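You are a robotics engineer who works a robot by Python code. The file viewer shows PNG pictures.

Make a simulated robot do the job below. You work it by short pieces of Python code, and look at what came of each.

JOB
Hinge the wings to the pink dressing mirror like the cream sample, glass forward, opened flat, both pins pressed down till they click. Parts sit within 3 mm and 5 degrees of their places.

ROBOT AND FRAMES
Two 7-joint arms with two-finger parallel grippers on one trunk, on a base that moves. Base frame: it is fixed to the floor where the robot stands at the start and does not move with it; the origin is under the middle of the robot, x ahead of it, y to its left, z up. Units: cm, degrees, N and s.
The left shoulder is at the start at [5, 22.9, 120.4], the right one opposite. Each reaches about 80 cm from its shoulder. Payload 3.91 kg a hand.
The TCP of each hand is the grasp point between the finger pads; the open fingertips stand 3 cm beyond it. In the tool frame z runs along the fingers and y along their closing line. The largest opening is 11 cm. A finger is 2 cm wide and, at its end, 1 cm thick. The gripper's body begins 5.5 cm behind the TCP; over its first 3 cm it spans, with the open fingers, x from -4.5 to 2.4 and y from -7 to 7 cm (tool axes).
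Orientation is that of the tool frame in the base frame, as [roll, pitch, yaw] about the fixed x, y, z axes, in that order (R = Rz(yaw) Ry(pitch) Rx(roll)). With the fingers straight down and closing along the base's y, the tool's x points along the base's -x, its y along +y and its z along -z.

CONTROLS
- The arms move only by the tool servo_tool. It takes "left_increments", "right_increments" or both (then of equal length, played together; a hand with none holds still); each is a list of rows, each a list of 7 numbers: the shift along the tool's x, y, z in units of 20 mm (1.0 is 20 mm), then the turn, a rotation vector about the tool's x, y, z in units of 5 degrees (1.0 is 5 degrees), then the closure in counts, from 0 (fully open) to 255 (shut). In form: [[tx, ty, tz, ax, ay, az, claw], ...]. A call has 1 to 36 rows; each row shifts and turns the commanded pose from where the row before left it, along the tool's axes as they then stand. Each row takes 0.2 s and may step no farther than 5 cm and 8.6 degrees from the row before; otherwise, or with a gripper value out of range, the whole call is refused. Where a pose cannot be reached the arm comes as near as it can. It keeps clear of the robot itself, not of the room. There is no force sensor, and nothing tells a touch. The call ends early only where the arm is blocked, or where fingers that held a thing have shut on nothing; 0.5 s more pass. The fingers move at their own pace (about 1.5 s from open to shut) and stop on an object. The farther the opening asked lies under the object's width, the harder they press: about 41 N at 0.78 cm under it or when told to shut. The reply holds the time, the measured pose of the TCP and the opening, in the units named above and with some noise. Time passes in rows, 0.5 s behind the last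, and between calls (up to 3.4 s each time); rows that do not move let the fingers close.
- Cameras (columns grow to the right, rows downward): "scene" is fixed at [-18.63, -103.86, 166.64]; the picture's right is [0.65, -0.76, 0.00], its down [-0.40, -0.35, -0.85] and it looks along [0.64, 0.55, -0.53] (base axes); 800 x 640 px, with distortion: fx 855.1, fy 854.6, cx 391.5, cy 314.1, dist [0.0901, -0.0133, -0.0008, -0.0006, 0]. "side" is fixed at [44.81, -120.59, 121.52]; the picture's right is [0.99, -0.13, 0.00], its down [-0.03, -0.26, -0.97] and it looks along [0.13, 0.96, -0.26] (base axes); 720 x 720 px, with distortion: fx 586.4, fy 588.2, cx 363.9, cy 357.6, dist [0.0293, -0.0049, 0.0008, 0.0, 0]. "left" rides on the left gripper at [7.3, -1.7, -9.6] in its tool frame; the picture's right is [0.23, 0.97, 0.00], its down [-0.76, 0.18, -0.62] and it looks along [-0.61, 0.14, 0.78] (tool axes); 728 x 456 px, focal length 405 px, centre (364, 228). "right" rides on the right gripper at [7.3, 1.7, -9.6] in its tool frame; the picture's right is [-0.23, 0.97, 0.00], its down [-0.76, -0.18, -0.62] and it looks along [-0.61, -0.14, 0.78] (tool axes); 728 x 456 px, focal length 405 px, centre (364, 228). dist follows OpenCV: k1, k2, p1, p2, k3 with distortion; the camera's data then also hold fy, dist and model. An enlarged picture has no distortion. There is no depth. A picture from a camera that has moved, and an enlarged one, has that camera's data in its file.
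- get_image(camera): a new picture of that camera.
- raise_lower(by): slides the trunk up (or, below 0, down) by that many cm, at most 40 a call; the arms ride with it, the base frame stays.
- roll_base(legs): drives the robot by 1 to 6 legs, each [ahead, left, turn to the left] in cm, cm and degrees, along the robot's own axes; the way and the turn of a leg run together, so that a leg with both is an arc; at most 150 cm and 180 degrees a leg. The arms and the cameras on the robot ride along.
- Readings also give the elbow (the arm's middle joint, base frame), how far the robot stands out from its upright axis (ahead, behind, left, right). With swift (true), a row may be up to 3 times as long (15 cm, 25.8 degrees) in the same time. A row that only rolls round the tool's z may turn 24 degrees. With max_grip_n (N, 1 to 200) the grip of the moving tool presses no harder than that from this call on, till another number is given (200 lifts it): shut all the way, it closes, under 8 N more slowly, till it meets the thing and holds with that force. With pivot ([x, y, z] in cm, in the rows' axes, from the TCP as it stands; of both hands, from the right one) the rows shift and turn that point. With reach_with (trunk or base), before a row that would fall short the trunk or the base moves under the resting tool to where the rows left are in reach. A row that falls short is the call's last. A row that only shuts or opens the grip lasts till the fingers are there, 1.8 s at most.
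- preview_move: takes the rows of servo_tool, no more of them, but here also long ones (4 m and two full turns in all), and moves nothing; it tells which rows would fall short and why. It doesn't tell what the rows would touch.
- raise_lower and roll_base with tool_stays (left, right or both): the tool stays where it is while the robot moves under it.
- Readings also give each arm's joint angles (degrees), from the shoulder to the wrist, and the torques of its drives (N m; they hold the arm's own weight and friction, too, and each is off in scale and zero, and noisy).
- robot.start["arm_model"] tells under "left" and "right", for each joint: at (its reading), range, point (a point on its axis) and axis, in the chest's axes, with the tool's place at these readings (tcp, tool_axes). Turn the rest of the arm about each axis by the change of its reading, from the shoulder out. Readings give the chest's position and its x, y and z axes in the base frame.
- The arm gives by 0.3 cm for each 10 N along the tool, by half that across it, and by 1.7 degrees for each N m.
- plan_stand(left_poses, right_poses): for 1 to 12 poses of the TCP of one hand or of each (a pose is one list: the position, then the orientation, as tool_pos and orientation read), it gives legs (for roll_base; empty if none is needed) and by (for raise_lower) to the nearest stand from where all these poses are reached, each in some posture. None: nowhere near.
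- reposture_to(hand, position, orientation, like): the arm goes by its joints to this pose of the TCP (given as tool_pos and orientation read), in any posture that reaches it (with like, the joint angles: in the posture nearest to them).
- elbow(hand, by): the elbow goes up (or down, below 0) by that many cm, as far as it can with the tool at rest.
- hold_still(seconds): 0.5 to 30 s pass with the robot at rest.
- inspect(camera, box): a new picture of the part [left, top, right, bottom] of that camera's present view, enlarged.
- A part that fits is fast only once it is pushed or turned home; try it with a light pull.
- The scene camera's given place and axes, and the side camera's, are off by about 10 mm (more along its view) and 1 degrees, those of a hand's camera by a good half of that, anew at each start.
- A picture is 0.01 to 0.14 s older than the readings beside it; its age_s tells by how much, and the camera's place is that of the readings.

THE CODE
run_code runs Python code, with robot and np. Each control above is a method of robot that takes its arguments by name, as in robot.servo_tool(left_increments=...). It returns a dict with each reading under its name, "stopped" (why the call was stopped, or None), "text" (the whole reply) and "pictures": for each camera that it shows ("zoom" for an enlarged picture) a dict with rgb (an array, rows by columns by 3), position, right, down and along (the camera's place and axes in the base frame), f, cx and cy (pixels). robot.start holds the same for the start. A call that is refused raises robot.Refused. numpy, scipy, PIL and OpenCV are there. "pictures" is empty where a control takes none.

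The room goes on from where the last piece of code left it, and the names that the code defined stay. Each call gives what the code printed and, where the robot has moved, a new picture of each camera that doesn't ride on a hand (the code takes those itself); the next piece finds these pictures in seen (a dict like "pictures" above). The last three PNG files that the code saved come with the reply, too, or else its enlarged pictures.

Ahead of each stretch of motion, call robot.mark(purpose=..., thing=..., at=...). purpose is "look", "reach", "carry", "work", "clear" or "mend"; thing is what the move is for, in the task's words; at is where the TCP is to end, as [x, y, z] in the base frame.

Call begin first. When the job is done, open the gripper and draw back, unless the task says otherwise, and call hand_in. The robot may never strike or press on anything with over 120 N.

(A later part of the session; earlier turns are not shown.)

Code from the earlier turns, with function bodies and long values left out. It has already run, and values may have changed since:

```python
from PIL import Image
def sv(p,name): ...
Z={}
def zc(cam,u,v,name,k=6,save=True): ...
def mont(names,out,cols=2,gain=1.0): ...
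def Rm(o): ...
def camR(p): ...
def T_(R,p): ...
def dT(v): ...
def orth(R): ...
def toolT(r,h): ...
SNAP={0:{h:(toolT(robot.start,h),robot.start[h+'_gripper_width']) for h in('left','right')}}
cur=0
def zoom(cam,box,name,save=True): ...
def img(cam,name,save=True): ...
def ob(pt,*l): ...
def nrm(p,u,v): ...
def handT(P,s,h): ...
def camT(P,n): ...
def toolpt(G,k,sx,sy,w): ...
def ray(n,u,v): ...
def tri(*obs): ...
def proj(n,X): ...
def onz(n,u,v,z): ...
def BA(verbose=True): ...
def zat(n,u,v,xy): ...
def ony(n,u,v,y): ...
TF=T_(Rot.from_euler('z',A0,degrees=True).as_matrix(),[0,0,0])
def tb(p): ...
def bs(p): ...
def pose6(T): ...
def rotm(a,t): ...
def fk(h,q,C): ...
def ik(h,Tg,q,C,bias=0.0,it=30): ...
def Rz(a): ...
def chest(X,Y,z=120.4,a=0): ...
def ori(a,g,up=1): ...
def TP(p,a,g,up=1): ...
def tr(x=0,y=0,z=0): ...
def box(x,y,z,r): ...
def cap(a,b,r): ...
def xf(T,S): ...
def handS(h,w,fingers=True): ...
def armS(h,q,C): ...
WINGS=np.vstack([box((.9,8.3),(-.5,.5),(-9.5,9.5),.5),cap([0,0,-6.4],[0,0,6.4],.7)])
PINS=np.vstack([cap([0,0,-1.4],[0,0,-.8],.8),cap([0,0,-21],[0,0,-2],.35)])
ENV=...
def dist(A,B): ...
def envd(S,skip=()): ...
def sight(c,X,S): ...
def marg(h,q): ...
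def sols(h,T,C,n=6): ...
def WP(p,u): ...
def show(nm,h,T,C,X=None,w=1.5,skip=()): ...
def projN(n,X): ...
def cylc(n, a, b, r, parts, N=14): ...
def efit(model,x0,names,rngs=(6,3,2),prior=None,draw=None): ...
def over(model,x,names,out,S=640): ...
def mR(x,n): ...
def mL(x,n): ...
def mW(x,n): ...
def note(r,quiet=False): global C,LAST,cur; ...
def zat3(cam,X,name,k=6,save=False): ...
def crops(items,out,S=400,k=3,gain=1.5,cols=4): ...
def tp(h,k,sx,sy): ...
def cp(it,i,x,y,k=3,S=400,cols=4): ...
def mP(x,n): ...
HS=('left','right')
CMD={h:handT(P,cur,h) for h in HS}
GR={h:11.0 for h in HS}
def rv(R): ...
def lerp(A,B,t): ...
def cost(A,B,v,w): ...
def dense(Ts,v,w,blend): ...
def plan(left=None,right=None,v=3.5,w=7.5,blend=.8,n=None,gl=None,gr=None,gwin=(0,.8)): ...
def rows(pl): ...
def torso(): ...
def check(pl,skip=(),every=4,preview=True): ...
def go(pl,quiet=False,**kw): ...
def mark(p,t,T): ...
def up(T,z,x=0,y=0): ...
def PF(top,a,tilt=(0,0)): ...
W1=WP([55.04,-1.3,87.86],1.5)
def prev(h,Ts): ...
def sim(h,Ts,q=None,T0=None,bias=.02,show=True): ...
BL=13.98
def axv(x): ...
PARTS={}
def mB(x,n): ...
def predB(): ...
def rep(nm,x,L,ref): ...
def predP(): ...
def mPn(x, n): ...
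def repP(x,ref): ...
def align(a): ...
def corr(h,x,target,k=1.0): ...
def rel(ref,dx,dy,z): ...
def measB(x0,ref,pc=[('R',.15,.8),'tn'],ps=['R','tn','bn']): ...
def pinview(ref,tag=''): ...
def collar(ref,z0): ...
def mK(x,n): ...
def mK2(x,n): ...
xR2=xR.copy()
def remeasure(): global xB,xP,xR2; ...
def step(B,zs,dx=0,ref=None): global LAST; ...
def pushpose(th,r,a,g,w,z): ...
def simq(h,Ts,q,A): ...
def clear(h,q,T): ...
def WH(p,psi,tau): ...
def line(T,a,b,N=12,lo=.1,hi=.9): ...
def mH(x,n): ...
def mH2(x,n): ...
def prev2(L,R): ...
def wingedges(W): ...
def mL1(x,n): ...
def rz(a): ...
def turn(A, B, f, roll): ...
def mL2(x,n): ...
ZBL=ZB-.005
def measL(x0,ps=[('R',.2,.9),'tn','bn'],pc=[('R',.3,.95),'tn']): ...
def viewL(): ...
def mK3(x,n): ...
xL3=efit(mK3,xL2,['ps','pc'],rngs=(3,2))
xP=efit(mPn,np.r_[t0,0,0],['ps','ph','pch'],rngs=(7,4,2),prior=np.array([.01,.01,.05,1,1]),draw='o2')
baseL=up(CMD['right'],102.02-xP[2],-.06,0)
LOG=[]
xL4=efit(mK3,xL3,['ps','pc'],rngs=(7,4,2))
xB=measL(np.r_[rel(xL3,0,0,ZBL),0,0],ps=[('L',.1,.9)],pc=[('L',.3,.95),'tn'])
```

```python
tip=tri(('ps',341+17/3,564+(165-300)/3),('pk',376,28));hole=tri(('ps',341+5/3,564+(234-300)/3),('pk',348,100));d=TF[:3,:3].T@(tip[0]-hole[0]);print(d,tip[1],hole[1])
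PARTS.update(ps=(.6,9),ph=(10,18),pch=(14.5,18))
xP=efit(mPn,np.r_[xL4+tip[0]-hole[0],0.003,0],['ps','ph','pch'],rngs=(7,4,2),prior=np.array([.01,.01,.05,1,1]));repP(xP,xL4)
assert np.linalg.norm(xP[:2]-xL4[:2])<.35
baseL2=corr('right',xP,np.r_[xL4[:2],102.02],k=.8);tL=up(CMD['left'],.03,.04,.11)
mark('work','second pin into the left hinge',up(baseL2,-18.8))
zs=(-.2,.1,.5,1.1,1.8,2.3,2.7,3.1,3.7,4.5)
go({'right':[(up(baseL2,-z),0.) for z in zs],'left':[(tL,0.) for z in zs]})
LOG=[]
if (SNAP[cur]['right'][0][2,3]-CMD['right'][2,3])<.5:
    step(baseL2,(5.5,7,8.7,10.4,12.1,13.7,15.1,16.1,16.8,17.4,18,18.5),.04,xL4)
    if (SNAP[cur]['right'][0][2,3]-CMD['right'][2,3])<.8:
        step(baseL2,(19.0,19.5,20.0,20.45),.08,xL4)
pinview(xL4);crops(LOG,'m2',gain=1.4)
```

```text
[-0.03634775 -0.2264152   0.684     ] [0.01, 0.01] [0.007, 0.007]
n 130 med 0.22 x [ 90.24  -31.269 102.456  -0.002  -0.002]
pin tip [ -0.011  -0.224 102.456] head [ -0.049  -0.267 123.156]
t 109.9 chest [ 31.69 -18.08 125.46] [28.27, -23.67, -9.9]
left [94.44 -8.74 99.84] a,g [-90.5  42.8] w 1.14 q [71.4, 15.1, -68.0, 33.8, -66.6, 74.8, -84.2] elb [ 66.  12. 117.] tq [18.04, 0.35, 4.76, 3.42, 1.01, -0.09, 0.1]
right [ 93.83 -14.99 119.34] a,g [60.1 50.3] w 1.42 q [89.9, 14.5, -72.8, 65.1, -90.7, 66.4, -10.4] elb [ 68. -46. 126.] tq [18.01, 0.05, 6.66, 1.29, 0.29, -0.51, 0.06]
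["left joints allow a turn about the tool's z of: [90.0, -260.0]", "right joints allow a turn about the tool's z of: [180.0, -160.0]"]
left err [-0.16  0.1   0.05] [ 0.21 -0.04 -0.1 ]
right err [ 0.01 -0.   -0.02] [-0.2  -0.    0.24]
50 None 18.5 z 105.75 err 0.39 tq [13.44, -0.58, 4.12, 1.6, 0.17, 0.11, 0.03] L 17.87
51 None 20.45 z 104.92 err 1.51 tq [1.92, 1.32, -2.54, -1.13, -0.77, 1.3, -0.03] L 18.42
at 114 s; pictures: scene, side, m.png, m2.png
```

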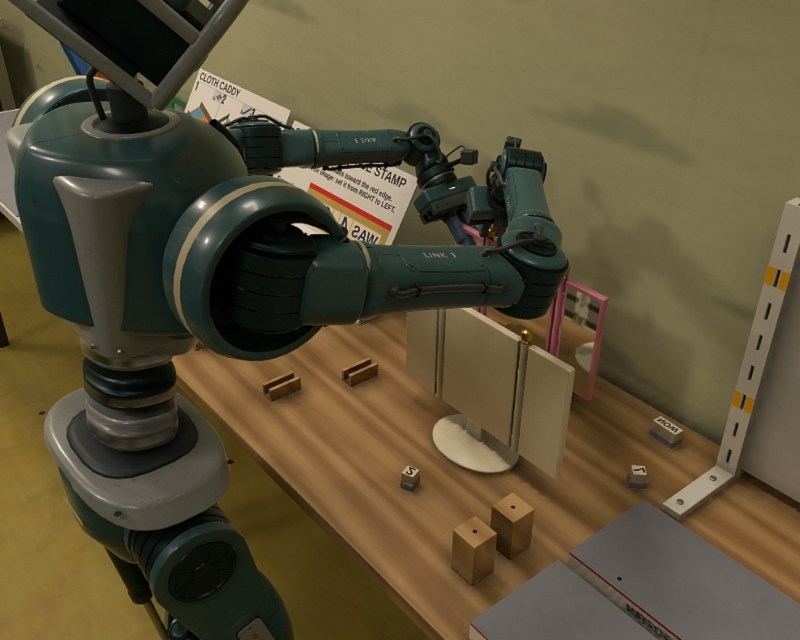

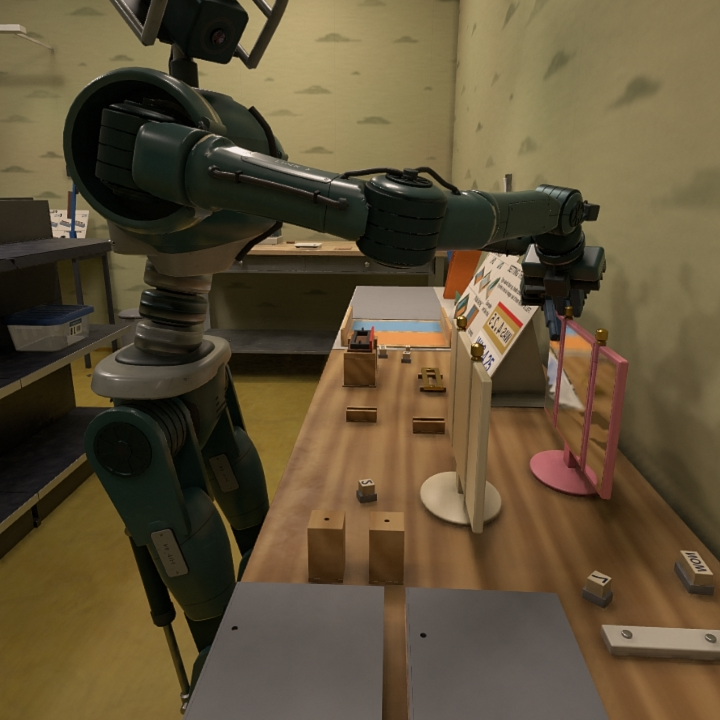

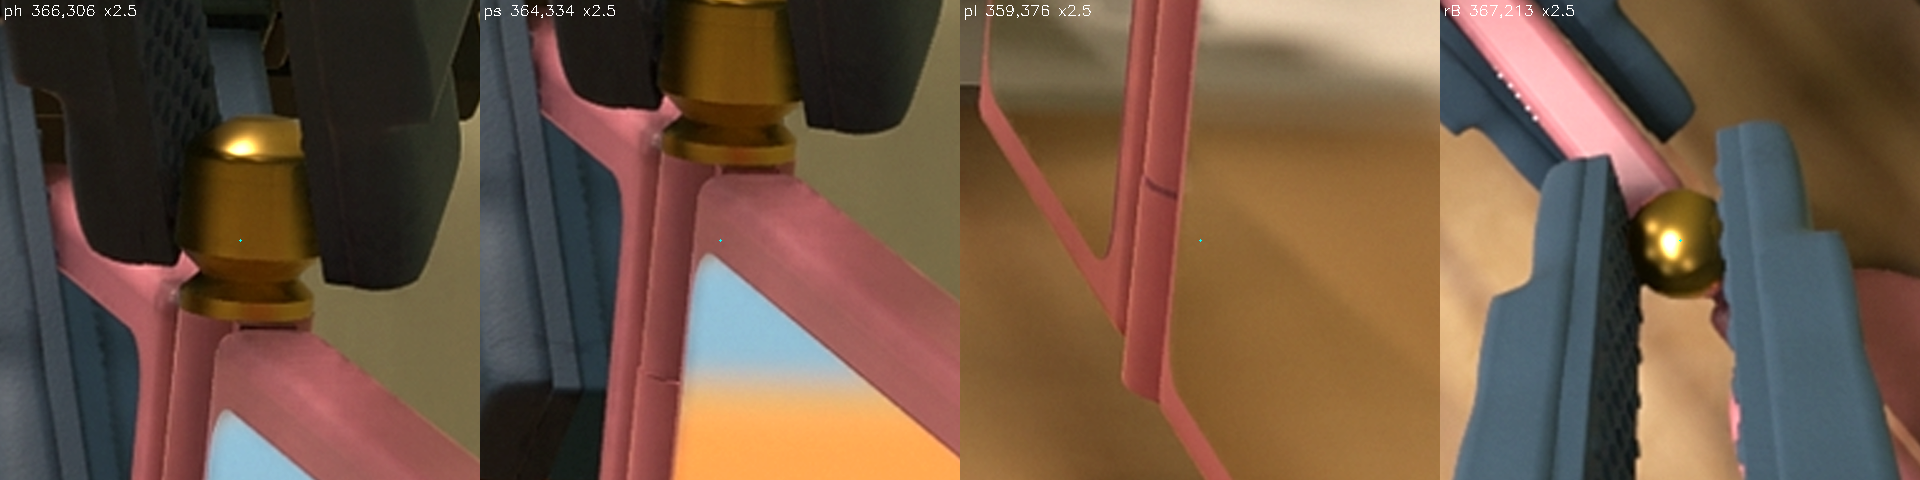

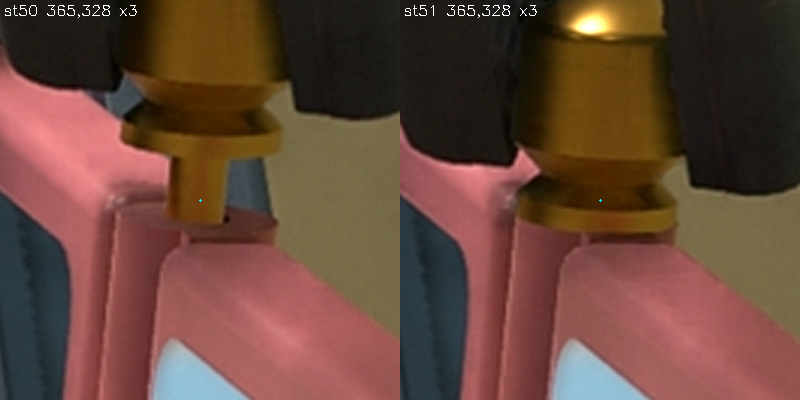

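```python
LOG=[]
mark('work','second pin, light pull',up(baseL2,-18.58))
step(baseL2,(19.6,19.0,18.7,18.58),0,xL4)
crops(LOG,'m2',gain=1.5,S=600,k=5)
HELD={h:None for h in HS}
ENV['wingL']=xf(WP([94.44,-14.08,92.2],89.5),WINGS);ENV['pinL']=xf(tr(*xL4[:2],103.95),PINS)
Rn=up(baseL2,-18.75);Ln=CMD['left'].copy()
Rend=up(Rn,15,-18,-22);Lend=up(Ln,16,-14,12)
sR,sL=CMD['right'],dict(GR);CMD['right']=Rn;GR.update(left=4.5,right=4.5)
plEnd=plan(right=[Rn@tr(z=-5),Rend],left=[up(Ln,7.5,0,2),Lend],gl=8,gr=8,gwin=(.3,1))
check(plEnd,every=2,preview=False);CMD['right']=sR;GR.update(sL)
print(robot.preview_move(**rows(plEnd))['text'])
```

```text
52 None 18.58 z 104.95 err -0.33 tq [20.05, 0.2, 6.92, 2.22, 0.24, -0.17, 0.13] L 18.24
0 left [ 72.  16. -68.  35. -66.  75. -83.] ('wingL', 1.5) right [ 77.  18. -78.  69. -97.  54. -12.] ('pinL', 1.5) hh 3.8
2 left [ 76.  20. -68.  42. -65.  78. -78.] ('wingL', 2.5) right [ 80.  28. -76.  82. -95.  58.  -7.] ('mirror', 5.4) hh 7.5
4 left [ 76.  31. -68.  59. -64.  77. -70.] ('wingL', 4.9) right [ 81.  39. -75.  96. -93.  60.  -4.] ('pinR', 9.1) hh 14.1
6 left [ 76.  42. -67.  73. -62.  77. -64.] ('wingL', 8.8) right [ 83.  50. -72. 107. -89.  63.  -3.] ('sample', 9.8) hh 21.5
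8 left [ 76.  51. -66.  85. -59.  78. -61.] ('sign', 13.3) right [ 84.  61. -69. 115. -82.  66.  -6.] ('sample', 13.5) hh 28.9
10 left [ 76.  57. -65.  90. -57.  78. -60.] ('sign', 15.1) right [ 85.  68. -66. 119. -77.  68.  -8.] ('sample', 13.9) hh 33.3
11 rows {('left', 'wingL'): (1.5, 0), ('left', 'torso'): (27.8, 10), ('left', 'marg'): (33.3, 0), ('left', '-ik'): (-0.0, 10), ('right', 'pinL'): (1.5, 0), ('right', 'torso'): (21.2, 10), ('right', 'marg'): (25.1, 10), ('right', '-ik'): (-0.0, 10), 'hh': (3.8, 0), ('right', 'mirror'): (5.4, 2), ('right', 'pinR'): (9.1, 4), ('right', 'sample'): (9.2, 5), ('left', 'sign'): (13.3, 8)}
every row is in reach
at 115 s; pictures: scene, side, m2.png
```

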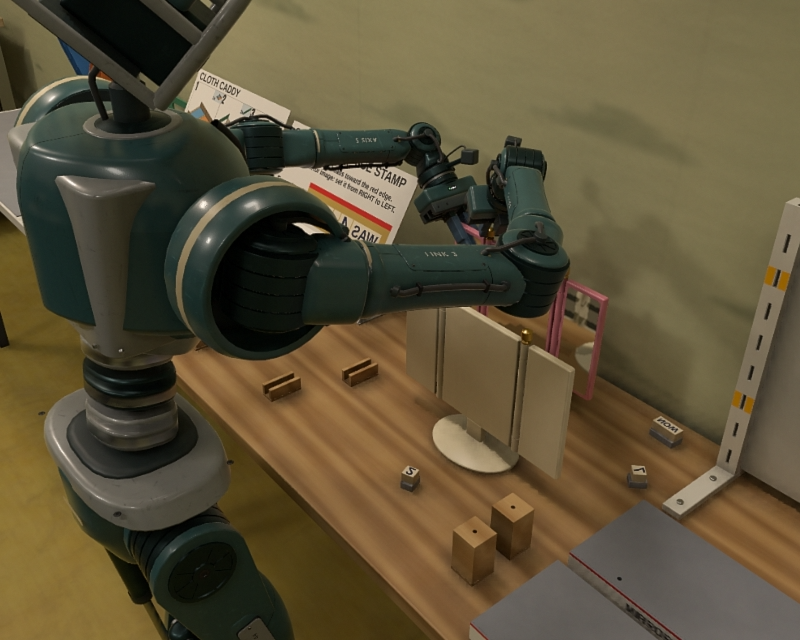

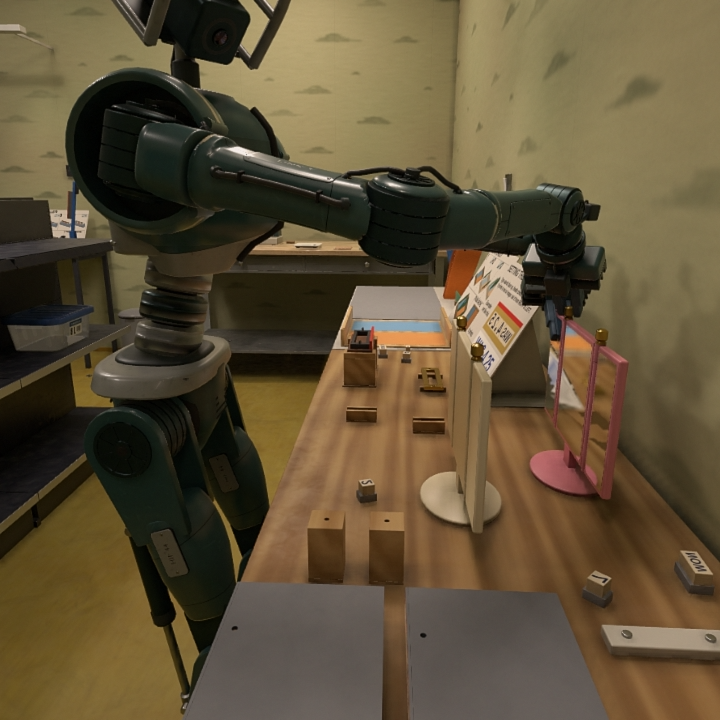

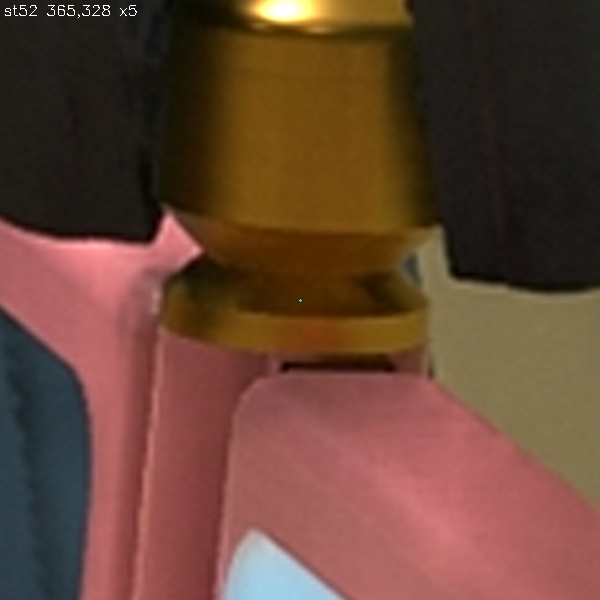

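```python
mark('clear','second pin and second wing',Rend)
go({'right':[(Rn,0.),(Rn,4.5)],'left':[(Ln,0.),(Ln,4.5)]},quiet=True)
zat3('side',(xL4+np.r_[xR2[:2],101.7])/2-[0,2,9],'z1',k=3,save=True);img('left','lB')
```

```text
["left joints allow a turn about the tool's z of: [90.0, -260.0]", "right joints allow a turn about the tool's z of: [190.0, -160.0]"]
left err [-0.03  0.15  0.03] [ 0.02  0.17 -0.32]
right err [ 0.03 -0.11 -0.03] [-0.09  0.2   0.23]
at 116 s; pictures: scene, side, z1.png, lB.png
```

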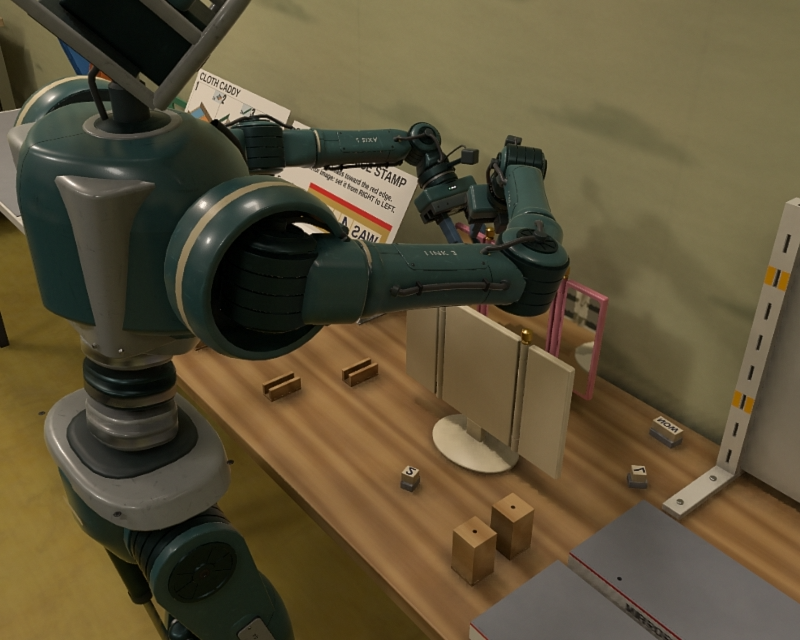

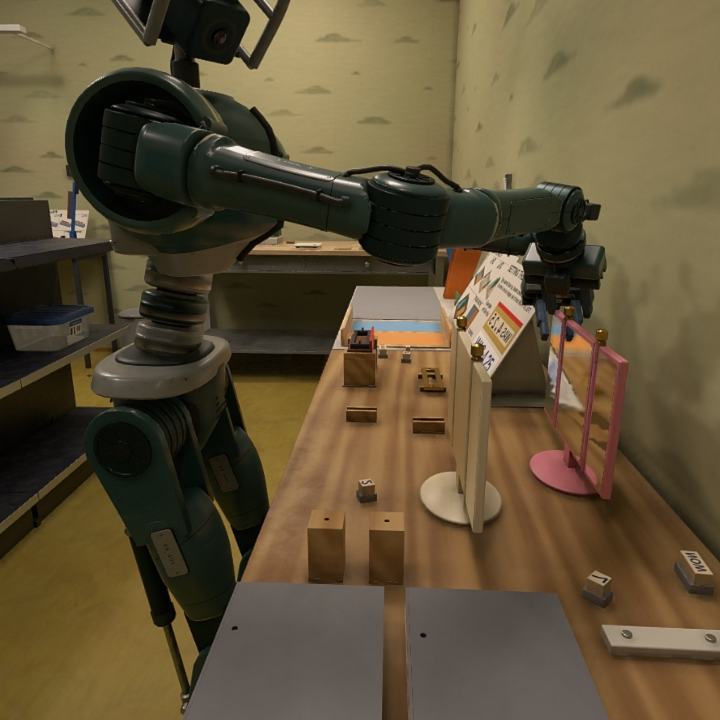

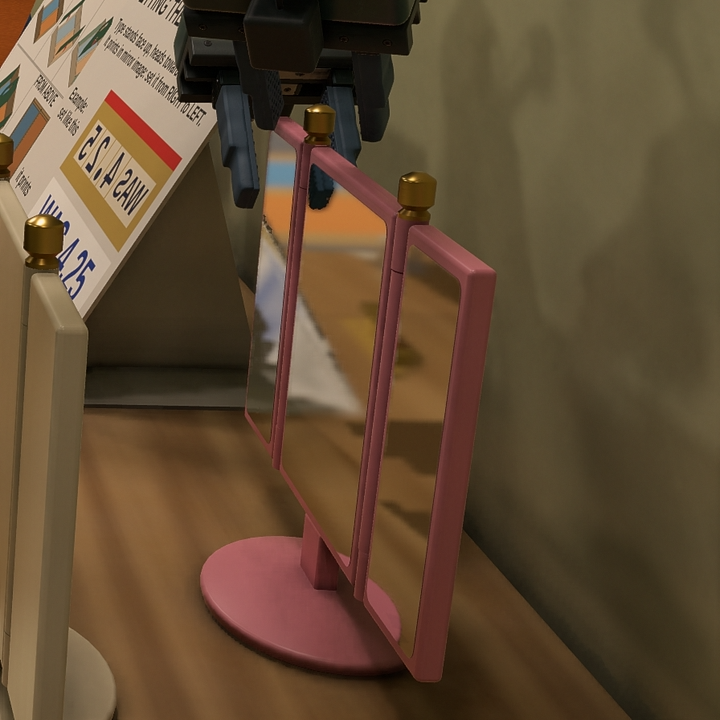

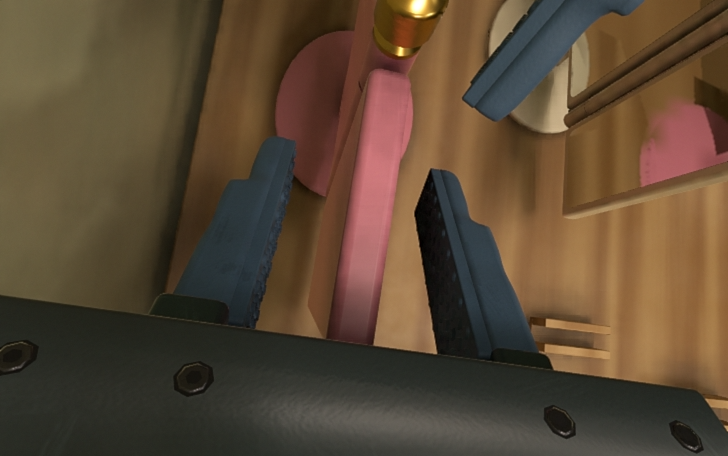

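```python
def angles():
    zat3('side',np.r_[xR2[:2],101],'kt');zat3('side',xL4-[0,0,8.5],'bs',k=5.5);zat3('side',np.r_[xR2[:2],92]-[1.5,8,0],'rs',k=4.2)
    def mHH(x,n,Y):c=bs([x[0],Y,0]);return cylc(n,c+[0,0,102.5],c+[0,0,103.5],.795,['L','R'])
    YL=tb(xL4)[1];YR=YL-16.65
    XR=efit(lambda x,n:mHH(x,n,YR),[94.27],['kt'])[0];XL=efit(lambda x,n:mHH(x,n,YL),[94.44],['kt'],rngs=(4,2))[0]
    yaw=-np.degrees(np.arctan2(XL-XR,16.65))
    def mWL(x,n):return [line(WP([XL,YL,92.17],90+yaw+x[0]),[8.2,.63,-8.5],[8.2,.63,3],N=30)]
    def mWR(x,n):return [line(WP([XR,YR,92.17],270+yaw+x[0]),[8.15,.6,-9],[8.15,.6,9],N=30)]
    aL=efit(mWL,[-.5],['bs'],rngs=(8,4,2),draw='o1');aR=efit(mWR,[.5],['rs'],rngs=(8,4,2),draw='o2')
    print('mirror yaw',yaw,'left wing folded forward by',aL,'right wing folded back by',aR)
angles()
e1=tb(onz('lB',389,74,101.66));e2=tb(onz('lB',351,340,101.66));print(e1,e2,np.degrees(np.arctan2(*(e2-e1)[1::-1])))
```

```text
n 28 med 0.13 x [94.284]
n 28 med 0.24 x [94.429]
n 30 med 0.25 x [-0.88]
n 23 med 0.68 x [1.517]
mirror yaw -0.49943841669121364 left wing folded forward by [-0.88034621] right wing folded back by [1.51706556]
[ 94.54991954 -12.71251802 101.66      ] [ 94.60679209  -5.7760012  101.66      ] 89.53024203319936
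at 116 s; pictures: o1.png, o2.png
```

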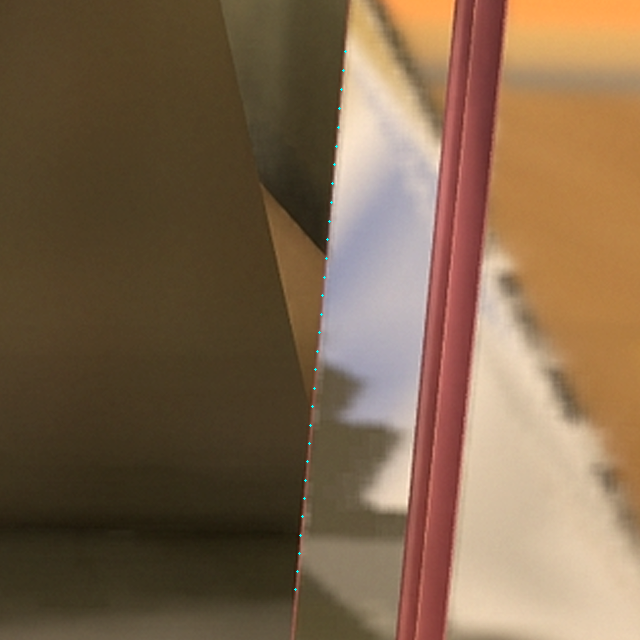

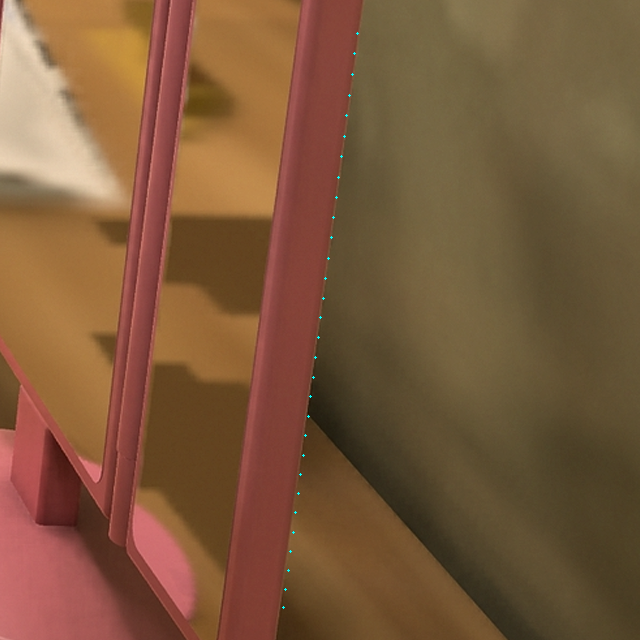

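```python
go(plEnd)
cM=(xL4+np.r_[xR2[:2],101.7])/2
zat3('side',cM-[0,2,9],'fs',k=3.4);zat3('scene',cM-[0,1,7],'fc',k=3.4);mont(['fs','fc'],'m2',gain=1.2)
img('left','lB',False);img('right','rB',False);mont(['lB','rB'],'m')
```

```text
t 118.3 chest [ 31.78 -18.13 125.8 ] [28.28, -23.67, -9.9]
left [ 80.57   3.11 115.76] a,g [-90.4  42.4] w 7.99 q [74.4, 56.4, -62.7, 90.3, -58.1, 79.0, -59.7] elb [ 54.  30. 122.] tq [12.4, 1.81, 7.07, 1.09, 0.67, -0.24, 0.07]
right [ 75.61 -36.84 120.08] a,g [60.4 50.1] w 8.02 q [82.2, 67.8, -63.0, 119.3, -77.6, 69.1, -7.6] elb [ 51. -69. 125.] tq [10.42, 0.63, 6.22, -0.46, 0.01, -0.35, 0.06]
["left joints allow a turn about the tool's z of: [120.0, -240.0]", "right joints allow a turn about the tool's z of: [180.0, -160.0]"]
left err [-0.03 -0.06 -0.03] [-0.19 -0.17 -0.16]
right err [-0.21  0.15 -0.03] [ 0.01 -0.04  0.4 ]
at 118 s; pictures: scene, side, m2.png, m.png
```

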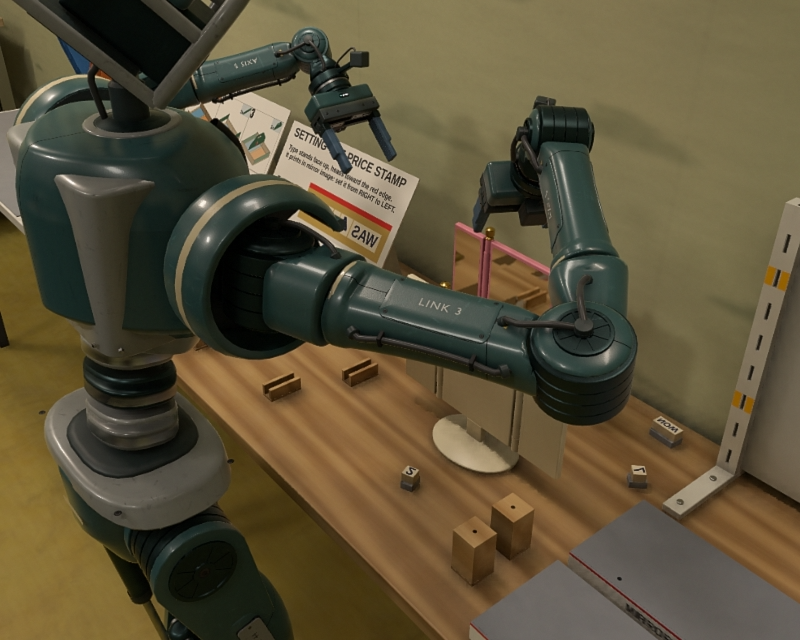

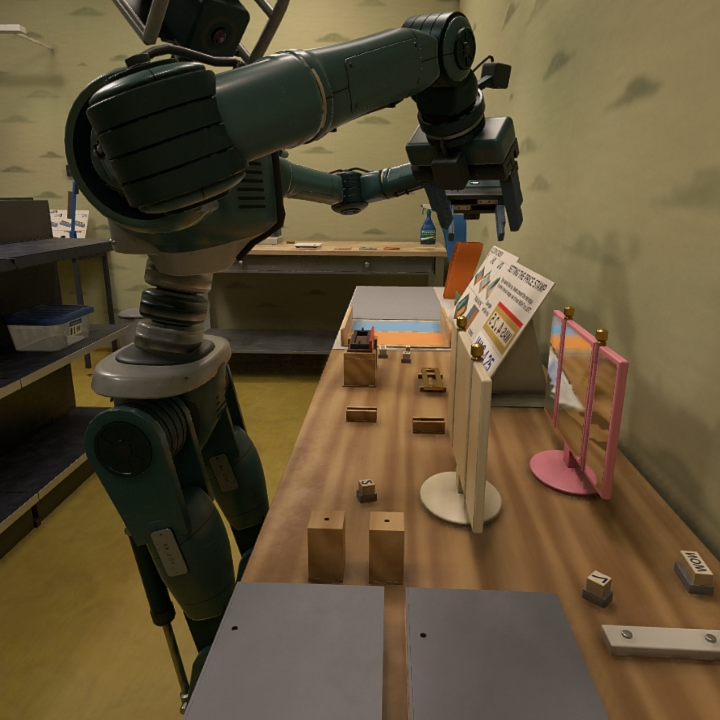

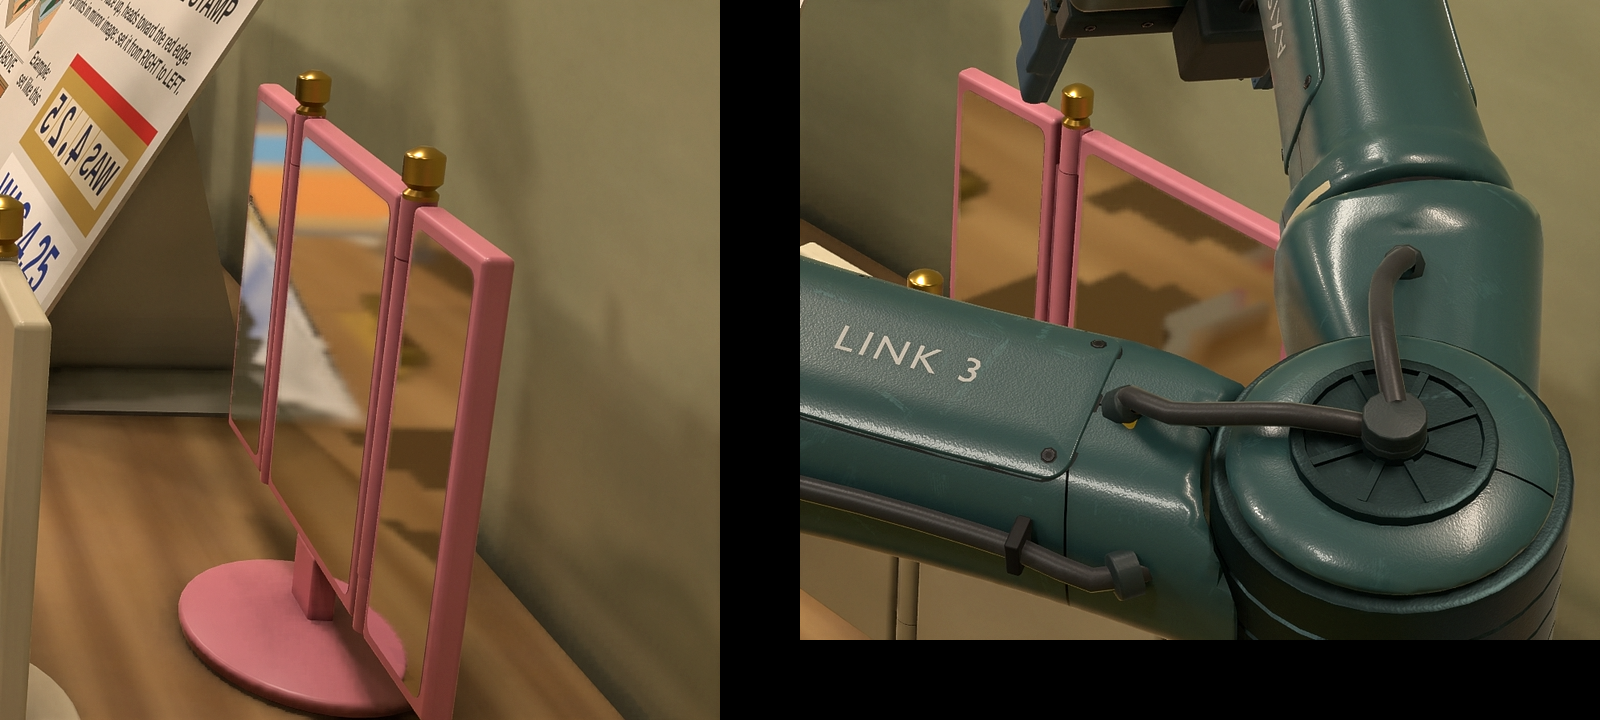

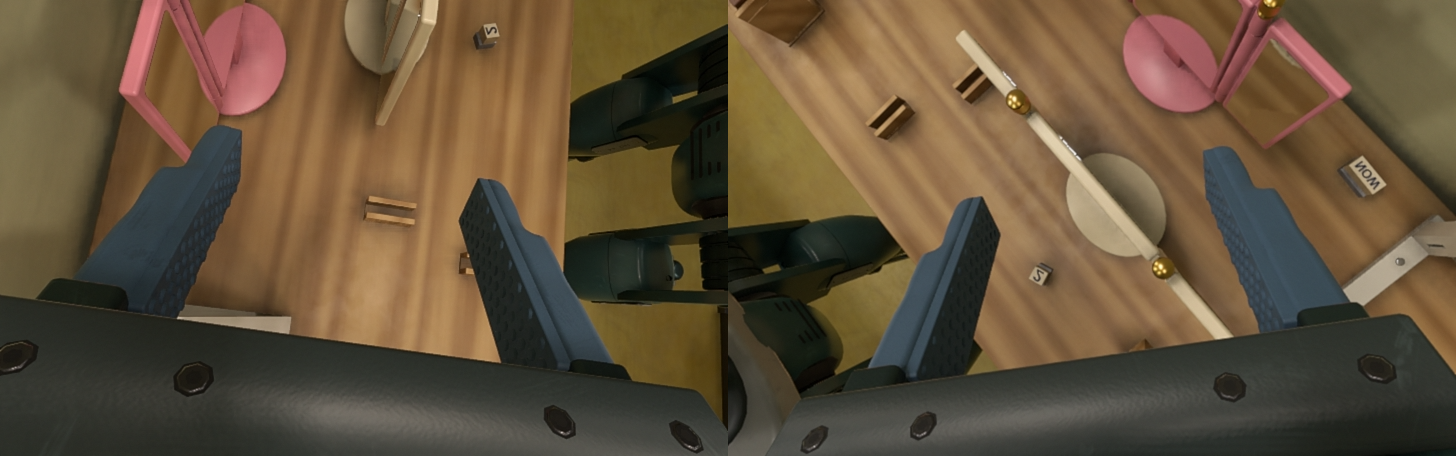

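```python
zat3('side',bs([94.3,-35,93]),'g1',k=4.5);zat3('right',bs([94.3,-35,94]),'g2',k=2.5);zat3('side',bs([94.4,-10,93]),'g3',k=5.5);zat3('scene',bs([94.4,-12,97]),'g4')
def vedge(X,Y,names,z=(85,99.5)):
    f=lambda x,n:[line(TF,[x[0],x[1],z[0] if n!='g4' else 93],[x[0],x[1],z[1]],N=30)]
    return efit(f,[X,Y],names,rngs=(5,3,2))
ri=vedge(93.68,-32.3,['g1','g2']);ro=vedge(93.75,-38.4,['g1','g2'])
li=vedge(93.83,-12.5,['g3','g4']);lo=vedge(93.95,-6.4,['g3','g4'])
print('right wing',np.degrees(np.arctan2(ri[0]-ro[0],ri[1]-ro[1])),np.linalg.norm(ri-ro),'left wing',np.degrees(np.arctan2(lo[0]-li[0],lo[1]-li[1])),np.linalg.norm(li-lo),'panel 0.5')
over(lambda x,n:[line(TF,[*p,85],[*p,99.5]) for p in([ri,ro] if n in('g1','g2') else [li,lo])],None,['g1','g2','g4'],'o1')
zat3('side',bs([94.3,-24,102]),'k1');zat3('scene',xL4,'k2');zat3('side',[67.6,-53.5,102],'ss')
crops([('k1',proj('k1',bs([94.28,-30.73,102.2]))),('k1',proj('k1',xL4+[0,0,.5])),('k2',proj('k2',xL4+[0,0,.5])),('ss',proj('ss',[67.65,-53.5,102.2]))],'m',S=480,k=3,gain=1.3)
a=np.asarray(Z['side0']['rgb']).astype(int);b=np.asarray(img('side','sEnd',False)['rgb']).astype(int)
Image.fromarray(np.clip(abs(a-b)*3,0,255).astype(np.uint8)).save('diff.png')
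```

```text
numpy/_core/fromnumeric.py:3860: RuntimeWarning: Mean of empty slice.
  return _methods._mean(a, axis=axis, dtype=dtype,
numpy/_core/_methods.py:144: RuntimeWarning: invalid value encountered in scalar divide
  ret = ret.dtype.type(ret / rcount)
n 0 med nan x [  68.281 -105.827]
n 50 med 0.79 x [ 93.859 -38.284]
n 58 med 0.31 x [ 93.812 -12.565]
n 60 med 0.27 x [93.879 -6.291]
right wing -159.25883882179374 72.22386100538077 left wing 0.6041729892087587 6.274451099436709 panel 0.5
at 118 s; pictures: o1.png, m.png, diff.png
```

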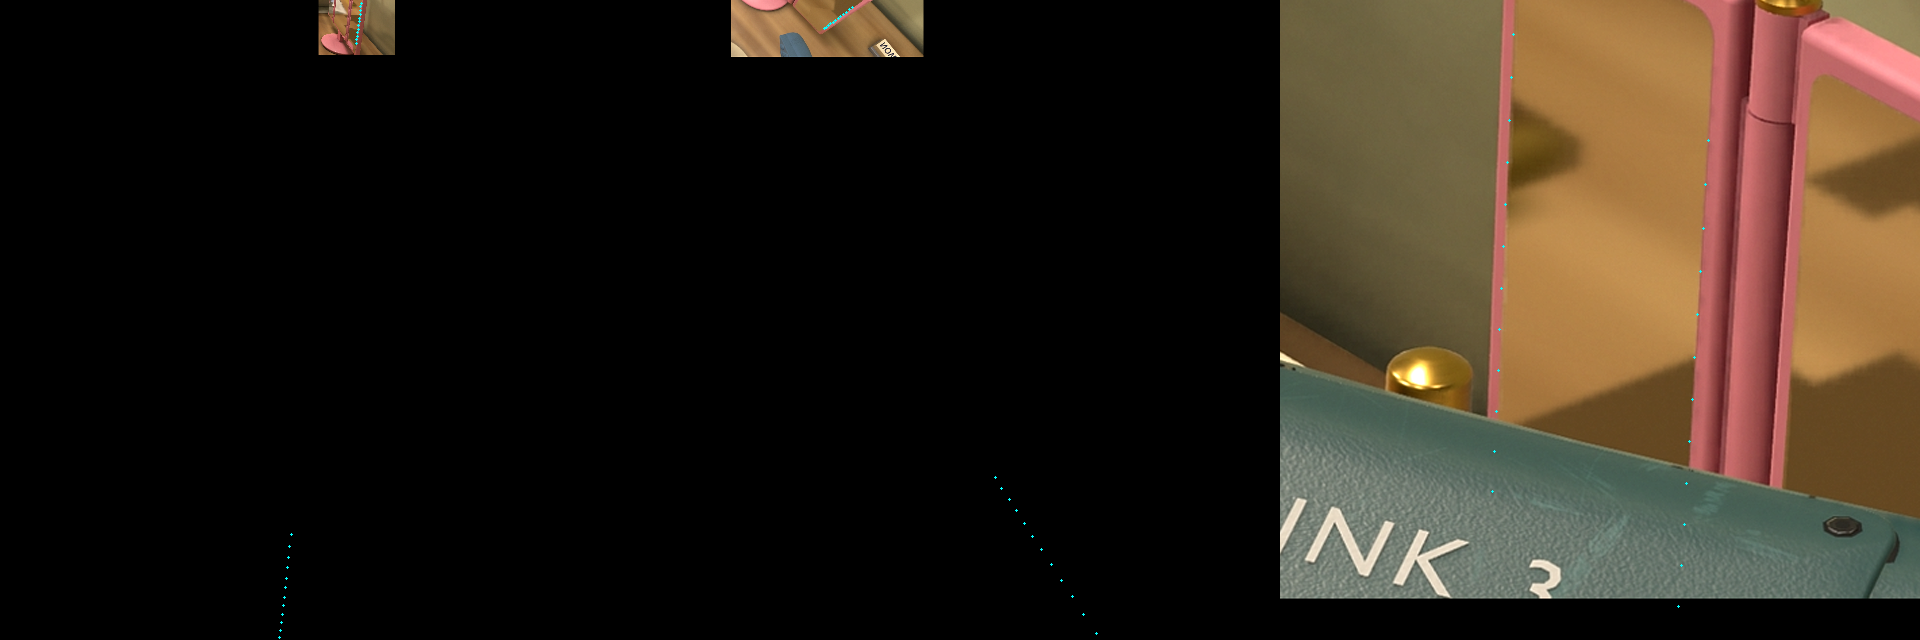

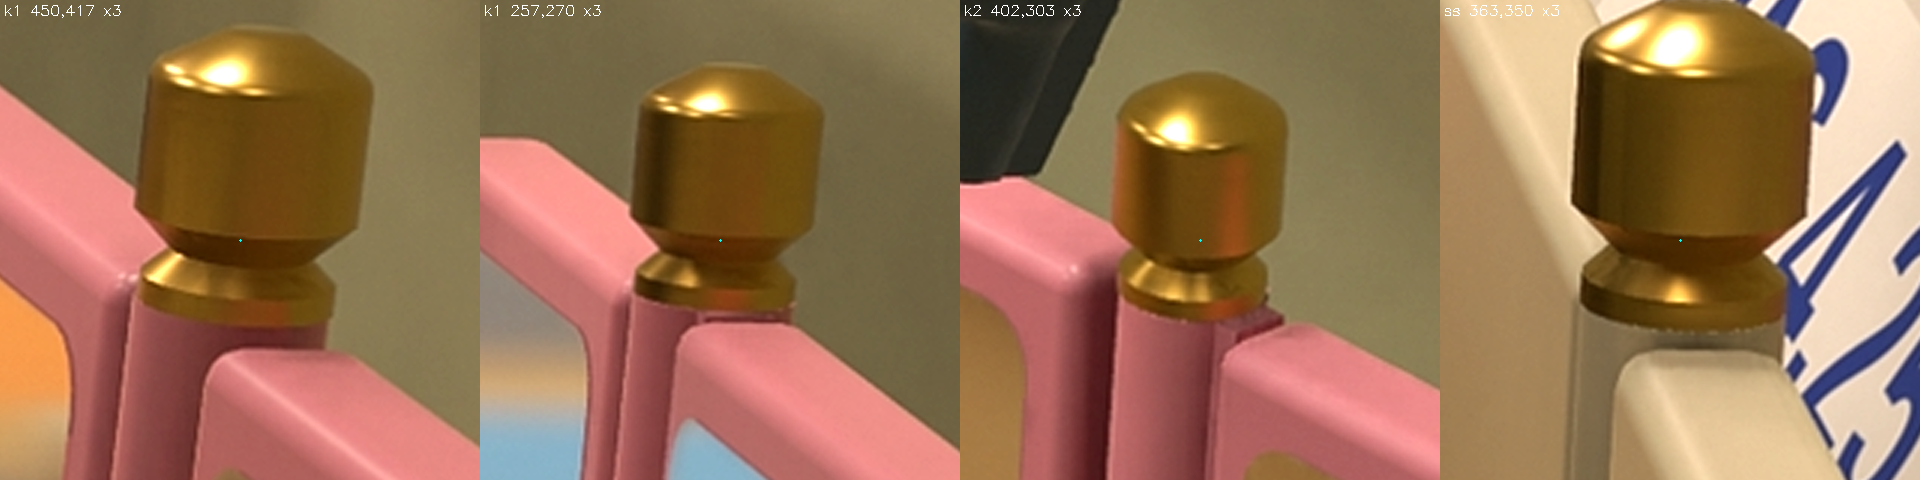

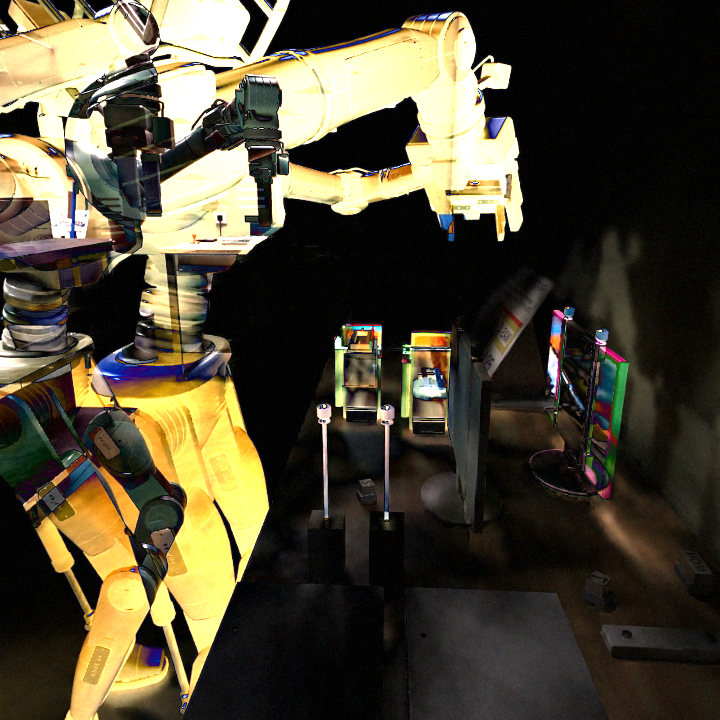

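```python
def wpose(x,X,Y,u):return WP([X,Y,92.22+x[2]],u+x[0])@T_(rotm([0,1,0],np.radians(x[1])),[0,0,0])
def glass(W,zl=-7.5):return [line(W,[1.5,GY,zl],[1.5,GY,7.5],N=25),line(W,[7.76,GY,zl],[7.76,GY,7.5],N=25),line(W,[2.2,GY,GZ],[7,GY,GZ]),line(W,[2.2,GY,-GZ],[7,GY,-GZ])]
# glass outline from the first wing as it stood in its holder
def m0(x,n):
    return [line(W1,[x[0],-.62,-5],[x[0],-.62,7.5]),line(W1,[x[1],-.62,-5],[x[1],-.62,7.5]),line(W1,[2.3,-.62,x[2]],[7,-.62,x[2]])]+cylc(n,(W1@[x[3],0,-6.99+x[4],1])[:3],(W1@[x[3],0,6.99+x[4],1])[:3],.698,['L','tn','bn'])
g0=efit(m0,[1.5,7.76,8.8,0,0],['sW'],rngs=(6,3,2));xi,xo,GZ=g0[0]-g0[3],g0[1]-g0[3],g0[2]-g0[4];print(xi,xo,GZ)
def glass(W,GY):return [line(W,[xi,GY,-7.5],[xi,GY,7.5],N=25),line(W,[xo,GY,-7.5],[xo,GY,7.5],N=25),line(W,[2.3,GY,GZ],[7,GY,GZ]),line(W,[2.3,GY,-GZ],[7,GY,-GZ])]
YL=tb(xL4)[1]
for nm,X,Y,u,s,n in(('right',94.284,YL-16.65,269.5,-1,'g1'),('left',94.429,YL,89.5,1,'g3')):
    x=efit(lambda x,n:glass(wpose(x,X,Y,u),s*x[3]),[1.2 if s<0 else 0,.3,-.05,.62],[n],rngs=(5,3,2),prior=np.array([5,1,.2,.1]),draw='o'+nm)
    cs=np.array([[a,b,c,1] for a in(0,8.3) for b in(-.6,.6) for c in(-9.5,9.5)]).T
    print(nm,'angle',x[0].round(2),'worst corner',np.linalg.norm(((wpose(x,X,Y,u)-wpose([0,0,0],X,Y,u))@cs)[:3],axis=0).max().round(2))
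```

```text
n 68 med 0.04 x [ 1.408  7.717  8.781 -0.021 -0.001]
1.4298028446800057 7.738545487008815 8.78253426136046
n 76 med 0.28 x [2.851 1.326 0.102 0.811]
right angle 2.85 worst corner 0.49
n 78 med 0.23 x [-0.182  0.552  0.001  0.651]
left angle -0.18 worst corner 0.12
at 118 s; pictures: oright.png, oleft.png
```

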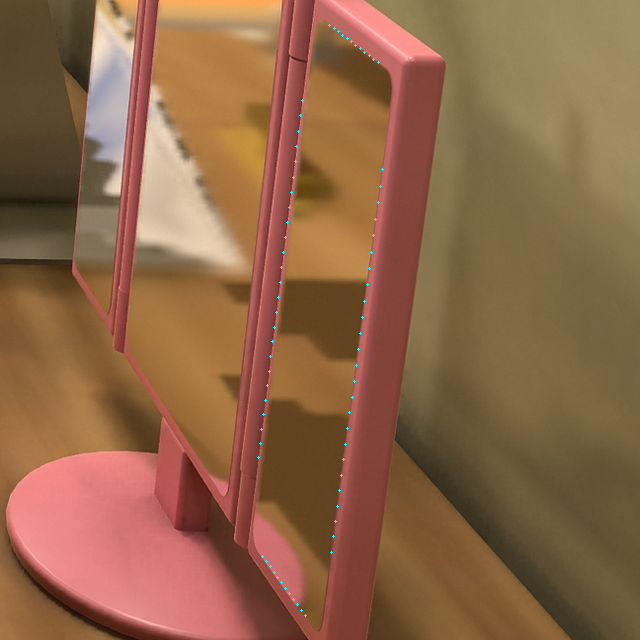

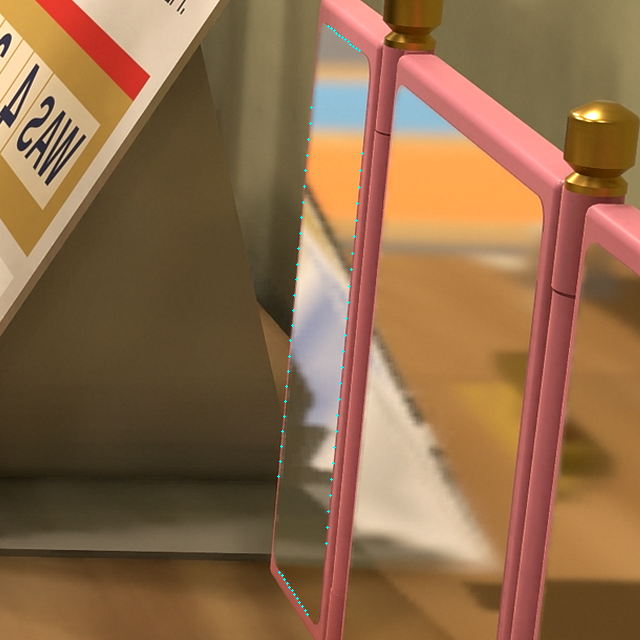

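```python
X,Y,u=94.284,YL-16.65,269.5
for sel in([1,2,3],[0,1,2,3]):
    x=efit(lambda x,n:[glass(wpose(x,X,Y,u),-x[3])[i] for i in sel],[1.4,.4,-.03,.635] if len(sel)==3 else x,['g1'],rngs=(4,2,1.5) if len(sel)==3 else(1.5,1.5),prior=np.array([5,.3,.1,.002 if len(sel)==3 else .02]),draw='oright')
    D=((wpose(x,X,Y,u)-wpose([0,0,0],X,Y,u))@cs)[:3]
    print('angle',x[0].round(2),'worst corner',np.linalg.norm(D,axis=0).max().round(2),'centre',np.linalg.norm(D.mean(1)).round(2))
```

```text
n 42 med 0.44 x [1.599 1.225 0.056 0.635]
angle 1.6 worst corner 0.34 centre 0.12
n 67 med 0.26 x [1.96  1.276 0.072 0.685]
angle 1.96 worst corner 0.39 centre 0.14
at 118 s; pictures: oright.png
```

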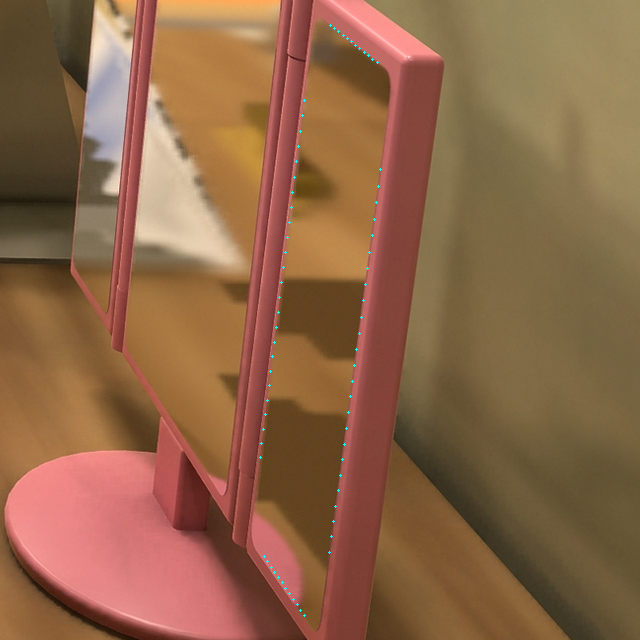

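```python
hR=lambda z:bs([X,Y,z])
zat3('right',hR(99.2),'q1');zat3('right',hR(85.2),'q2');zat3('side',hR(92),'q3')
crops([('q1',proj('q1',hR(99.2))),('q2',proj('q2',hR(85.2))),('q3',proj('q3',hR(99.2))),('q3',proj('q3',hR(85.2)))],'m',S=480,k=3,gain=1.5)
def wp6(x):return WP([X,Y,92.22+x[2]],u+x[0])@T_(rotm([0,1,0],np.radians(x[1]))@rotm([1,0,0],np.radians(x[3])),[x[4],x[5],0])
def mG(x,n):
    W=wp6(x)
    if n=='g2':W=tr(*x[6:9])@W
    return glass(W,-.635)
x=efit(mG,[1.7,.5,-.03,.25,0,0,0,0,0],['g1'],rngs=(2,1.5,1.5),prior=np.array([5,.3,.1,.5,.02,.05,.2,.2,.2]))
over(mG,x,['g2'],'o1')
x=efit(mG,x,['g1','g2'],rngs=(3,2,1.5),prior=np.array([5,1,.1,.5,.02,.05,.2,.2,.2]),draw='o2')
D=((wp6(x)-wp6(np.zeros(9)))@cs)[:3];print('angle',x[0].round(2),'worst corner',np.linalg.norm(D,axis=0).max().round(2),'centre',np.linalg.norm(D.mean(1)).round(2))
```

```text
n 73 med 0.26 x [ 1.941  0.919  0.026 -0.15  -0.    -0.048  0.     0.     0.   ]
n 107 med 0.26 x [ 1.947  0.487 -0.038 -0.378  0.01  -0.054 -0.208  0.019  0.595]
angle 1.95 worst corner 0.33 centre 0.11
at 118 s; pictures: m.png, o1.png, o2.png
```

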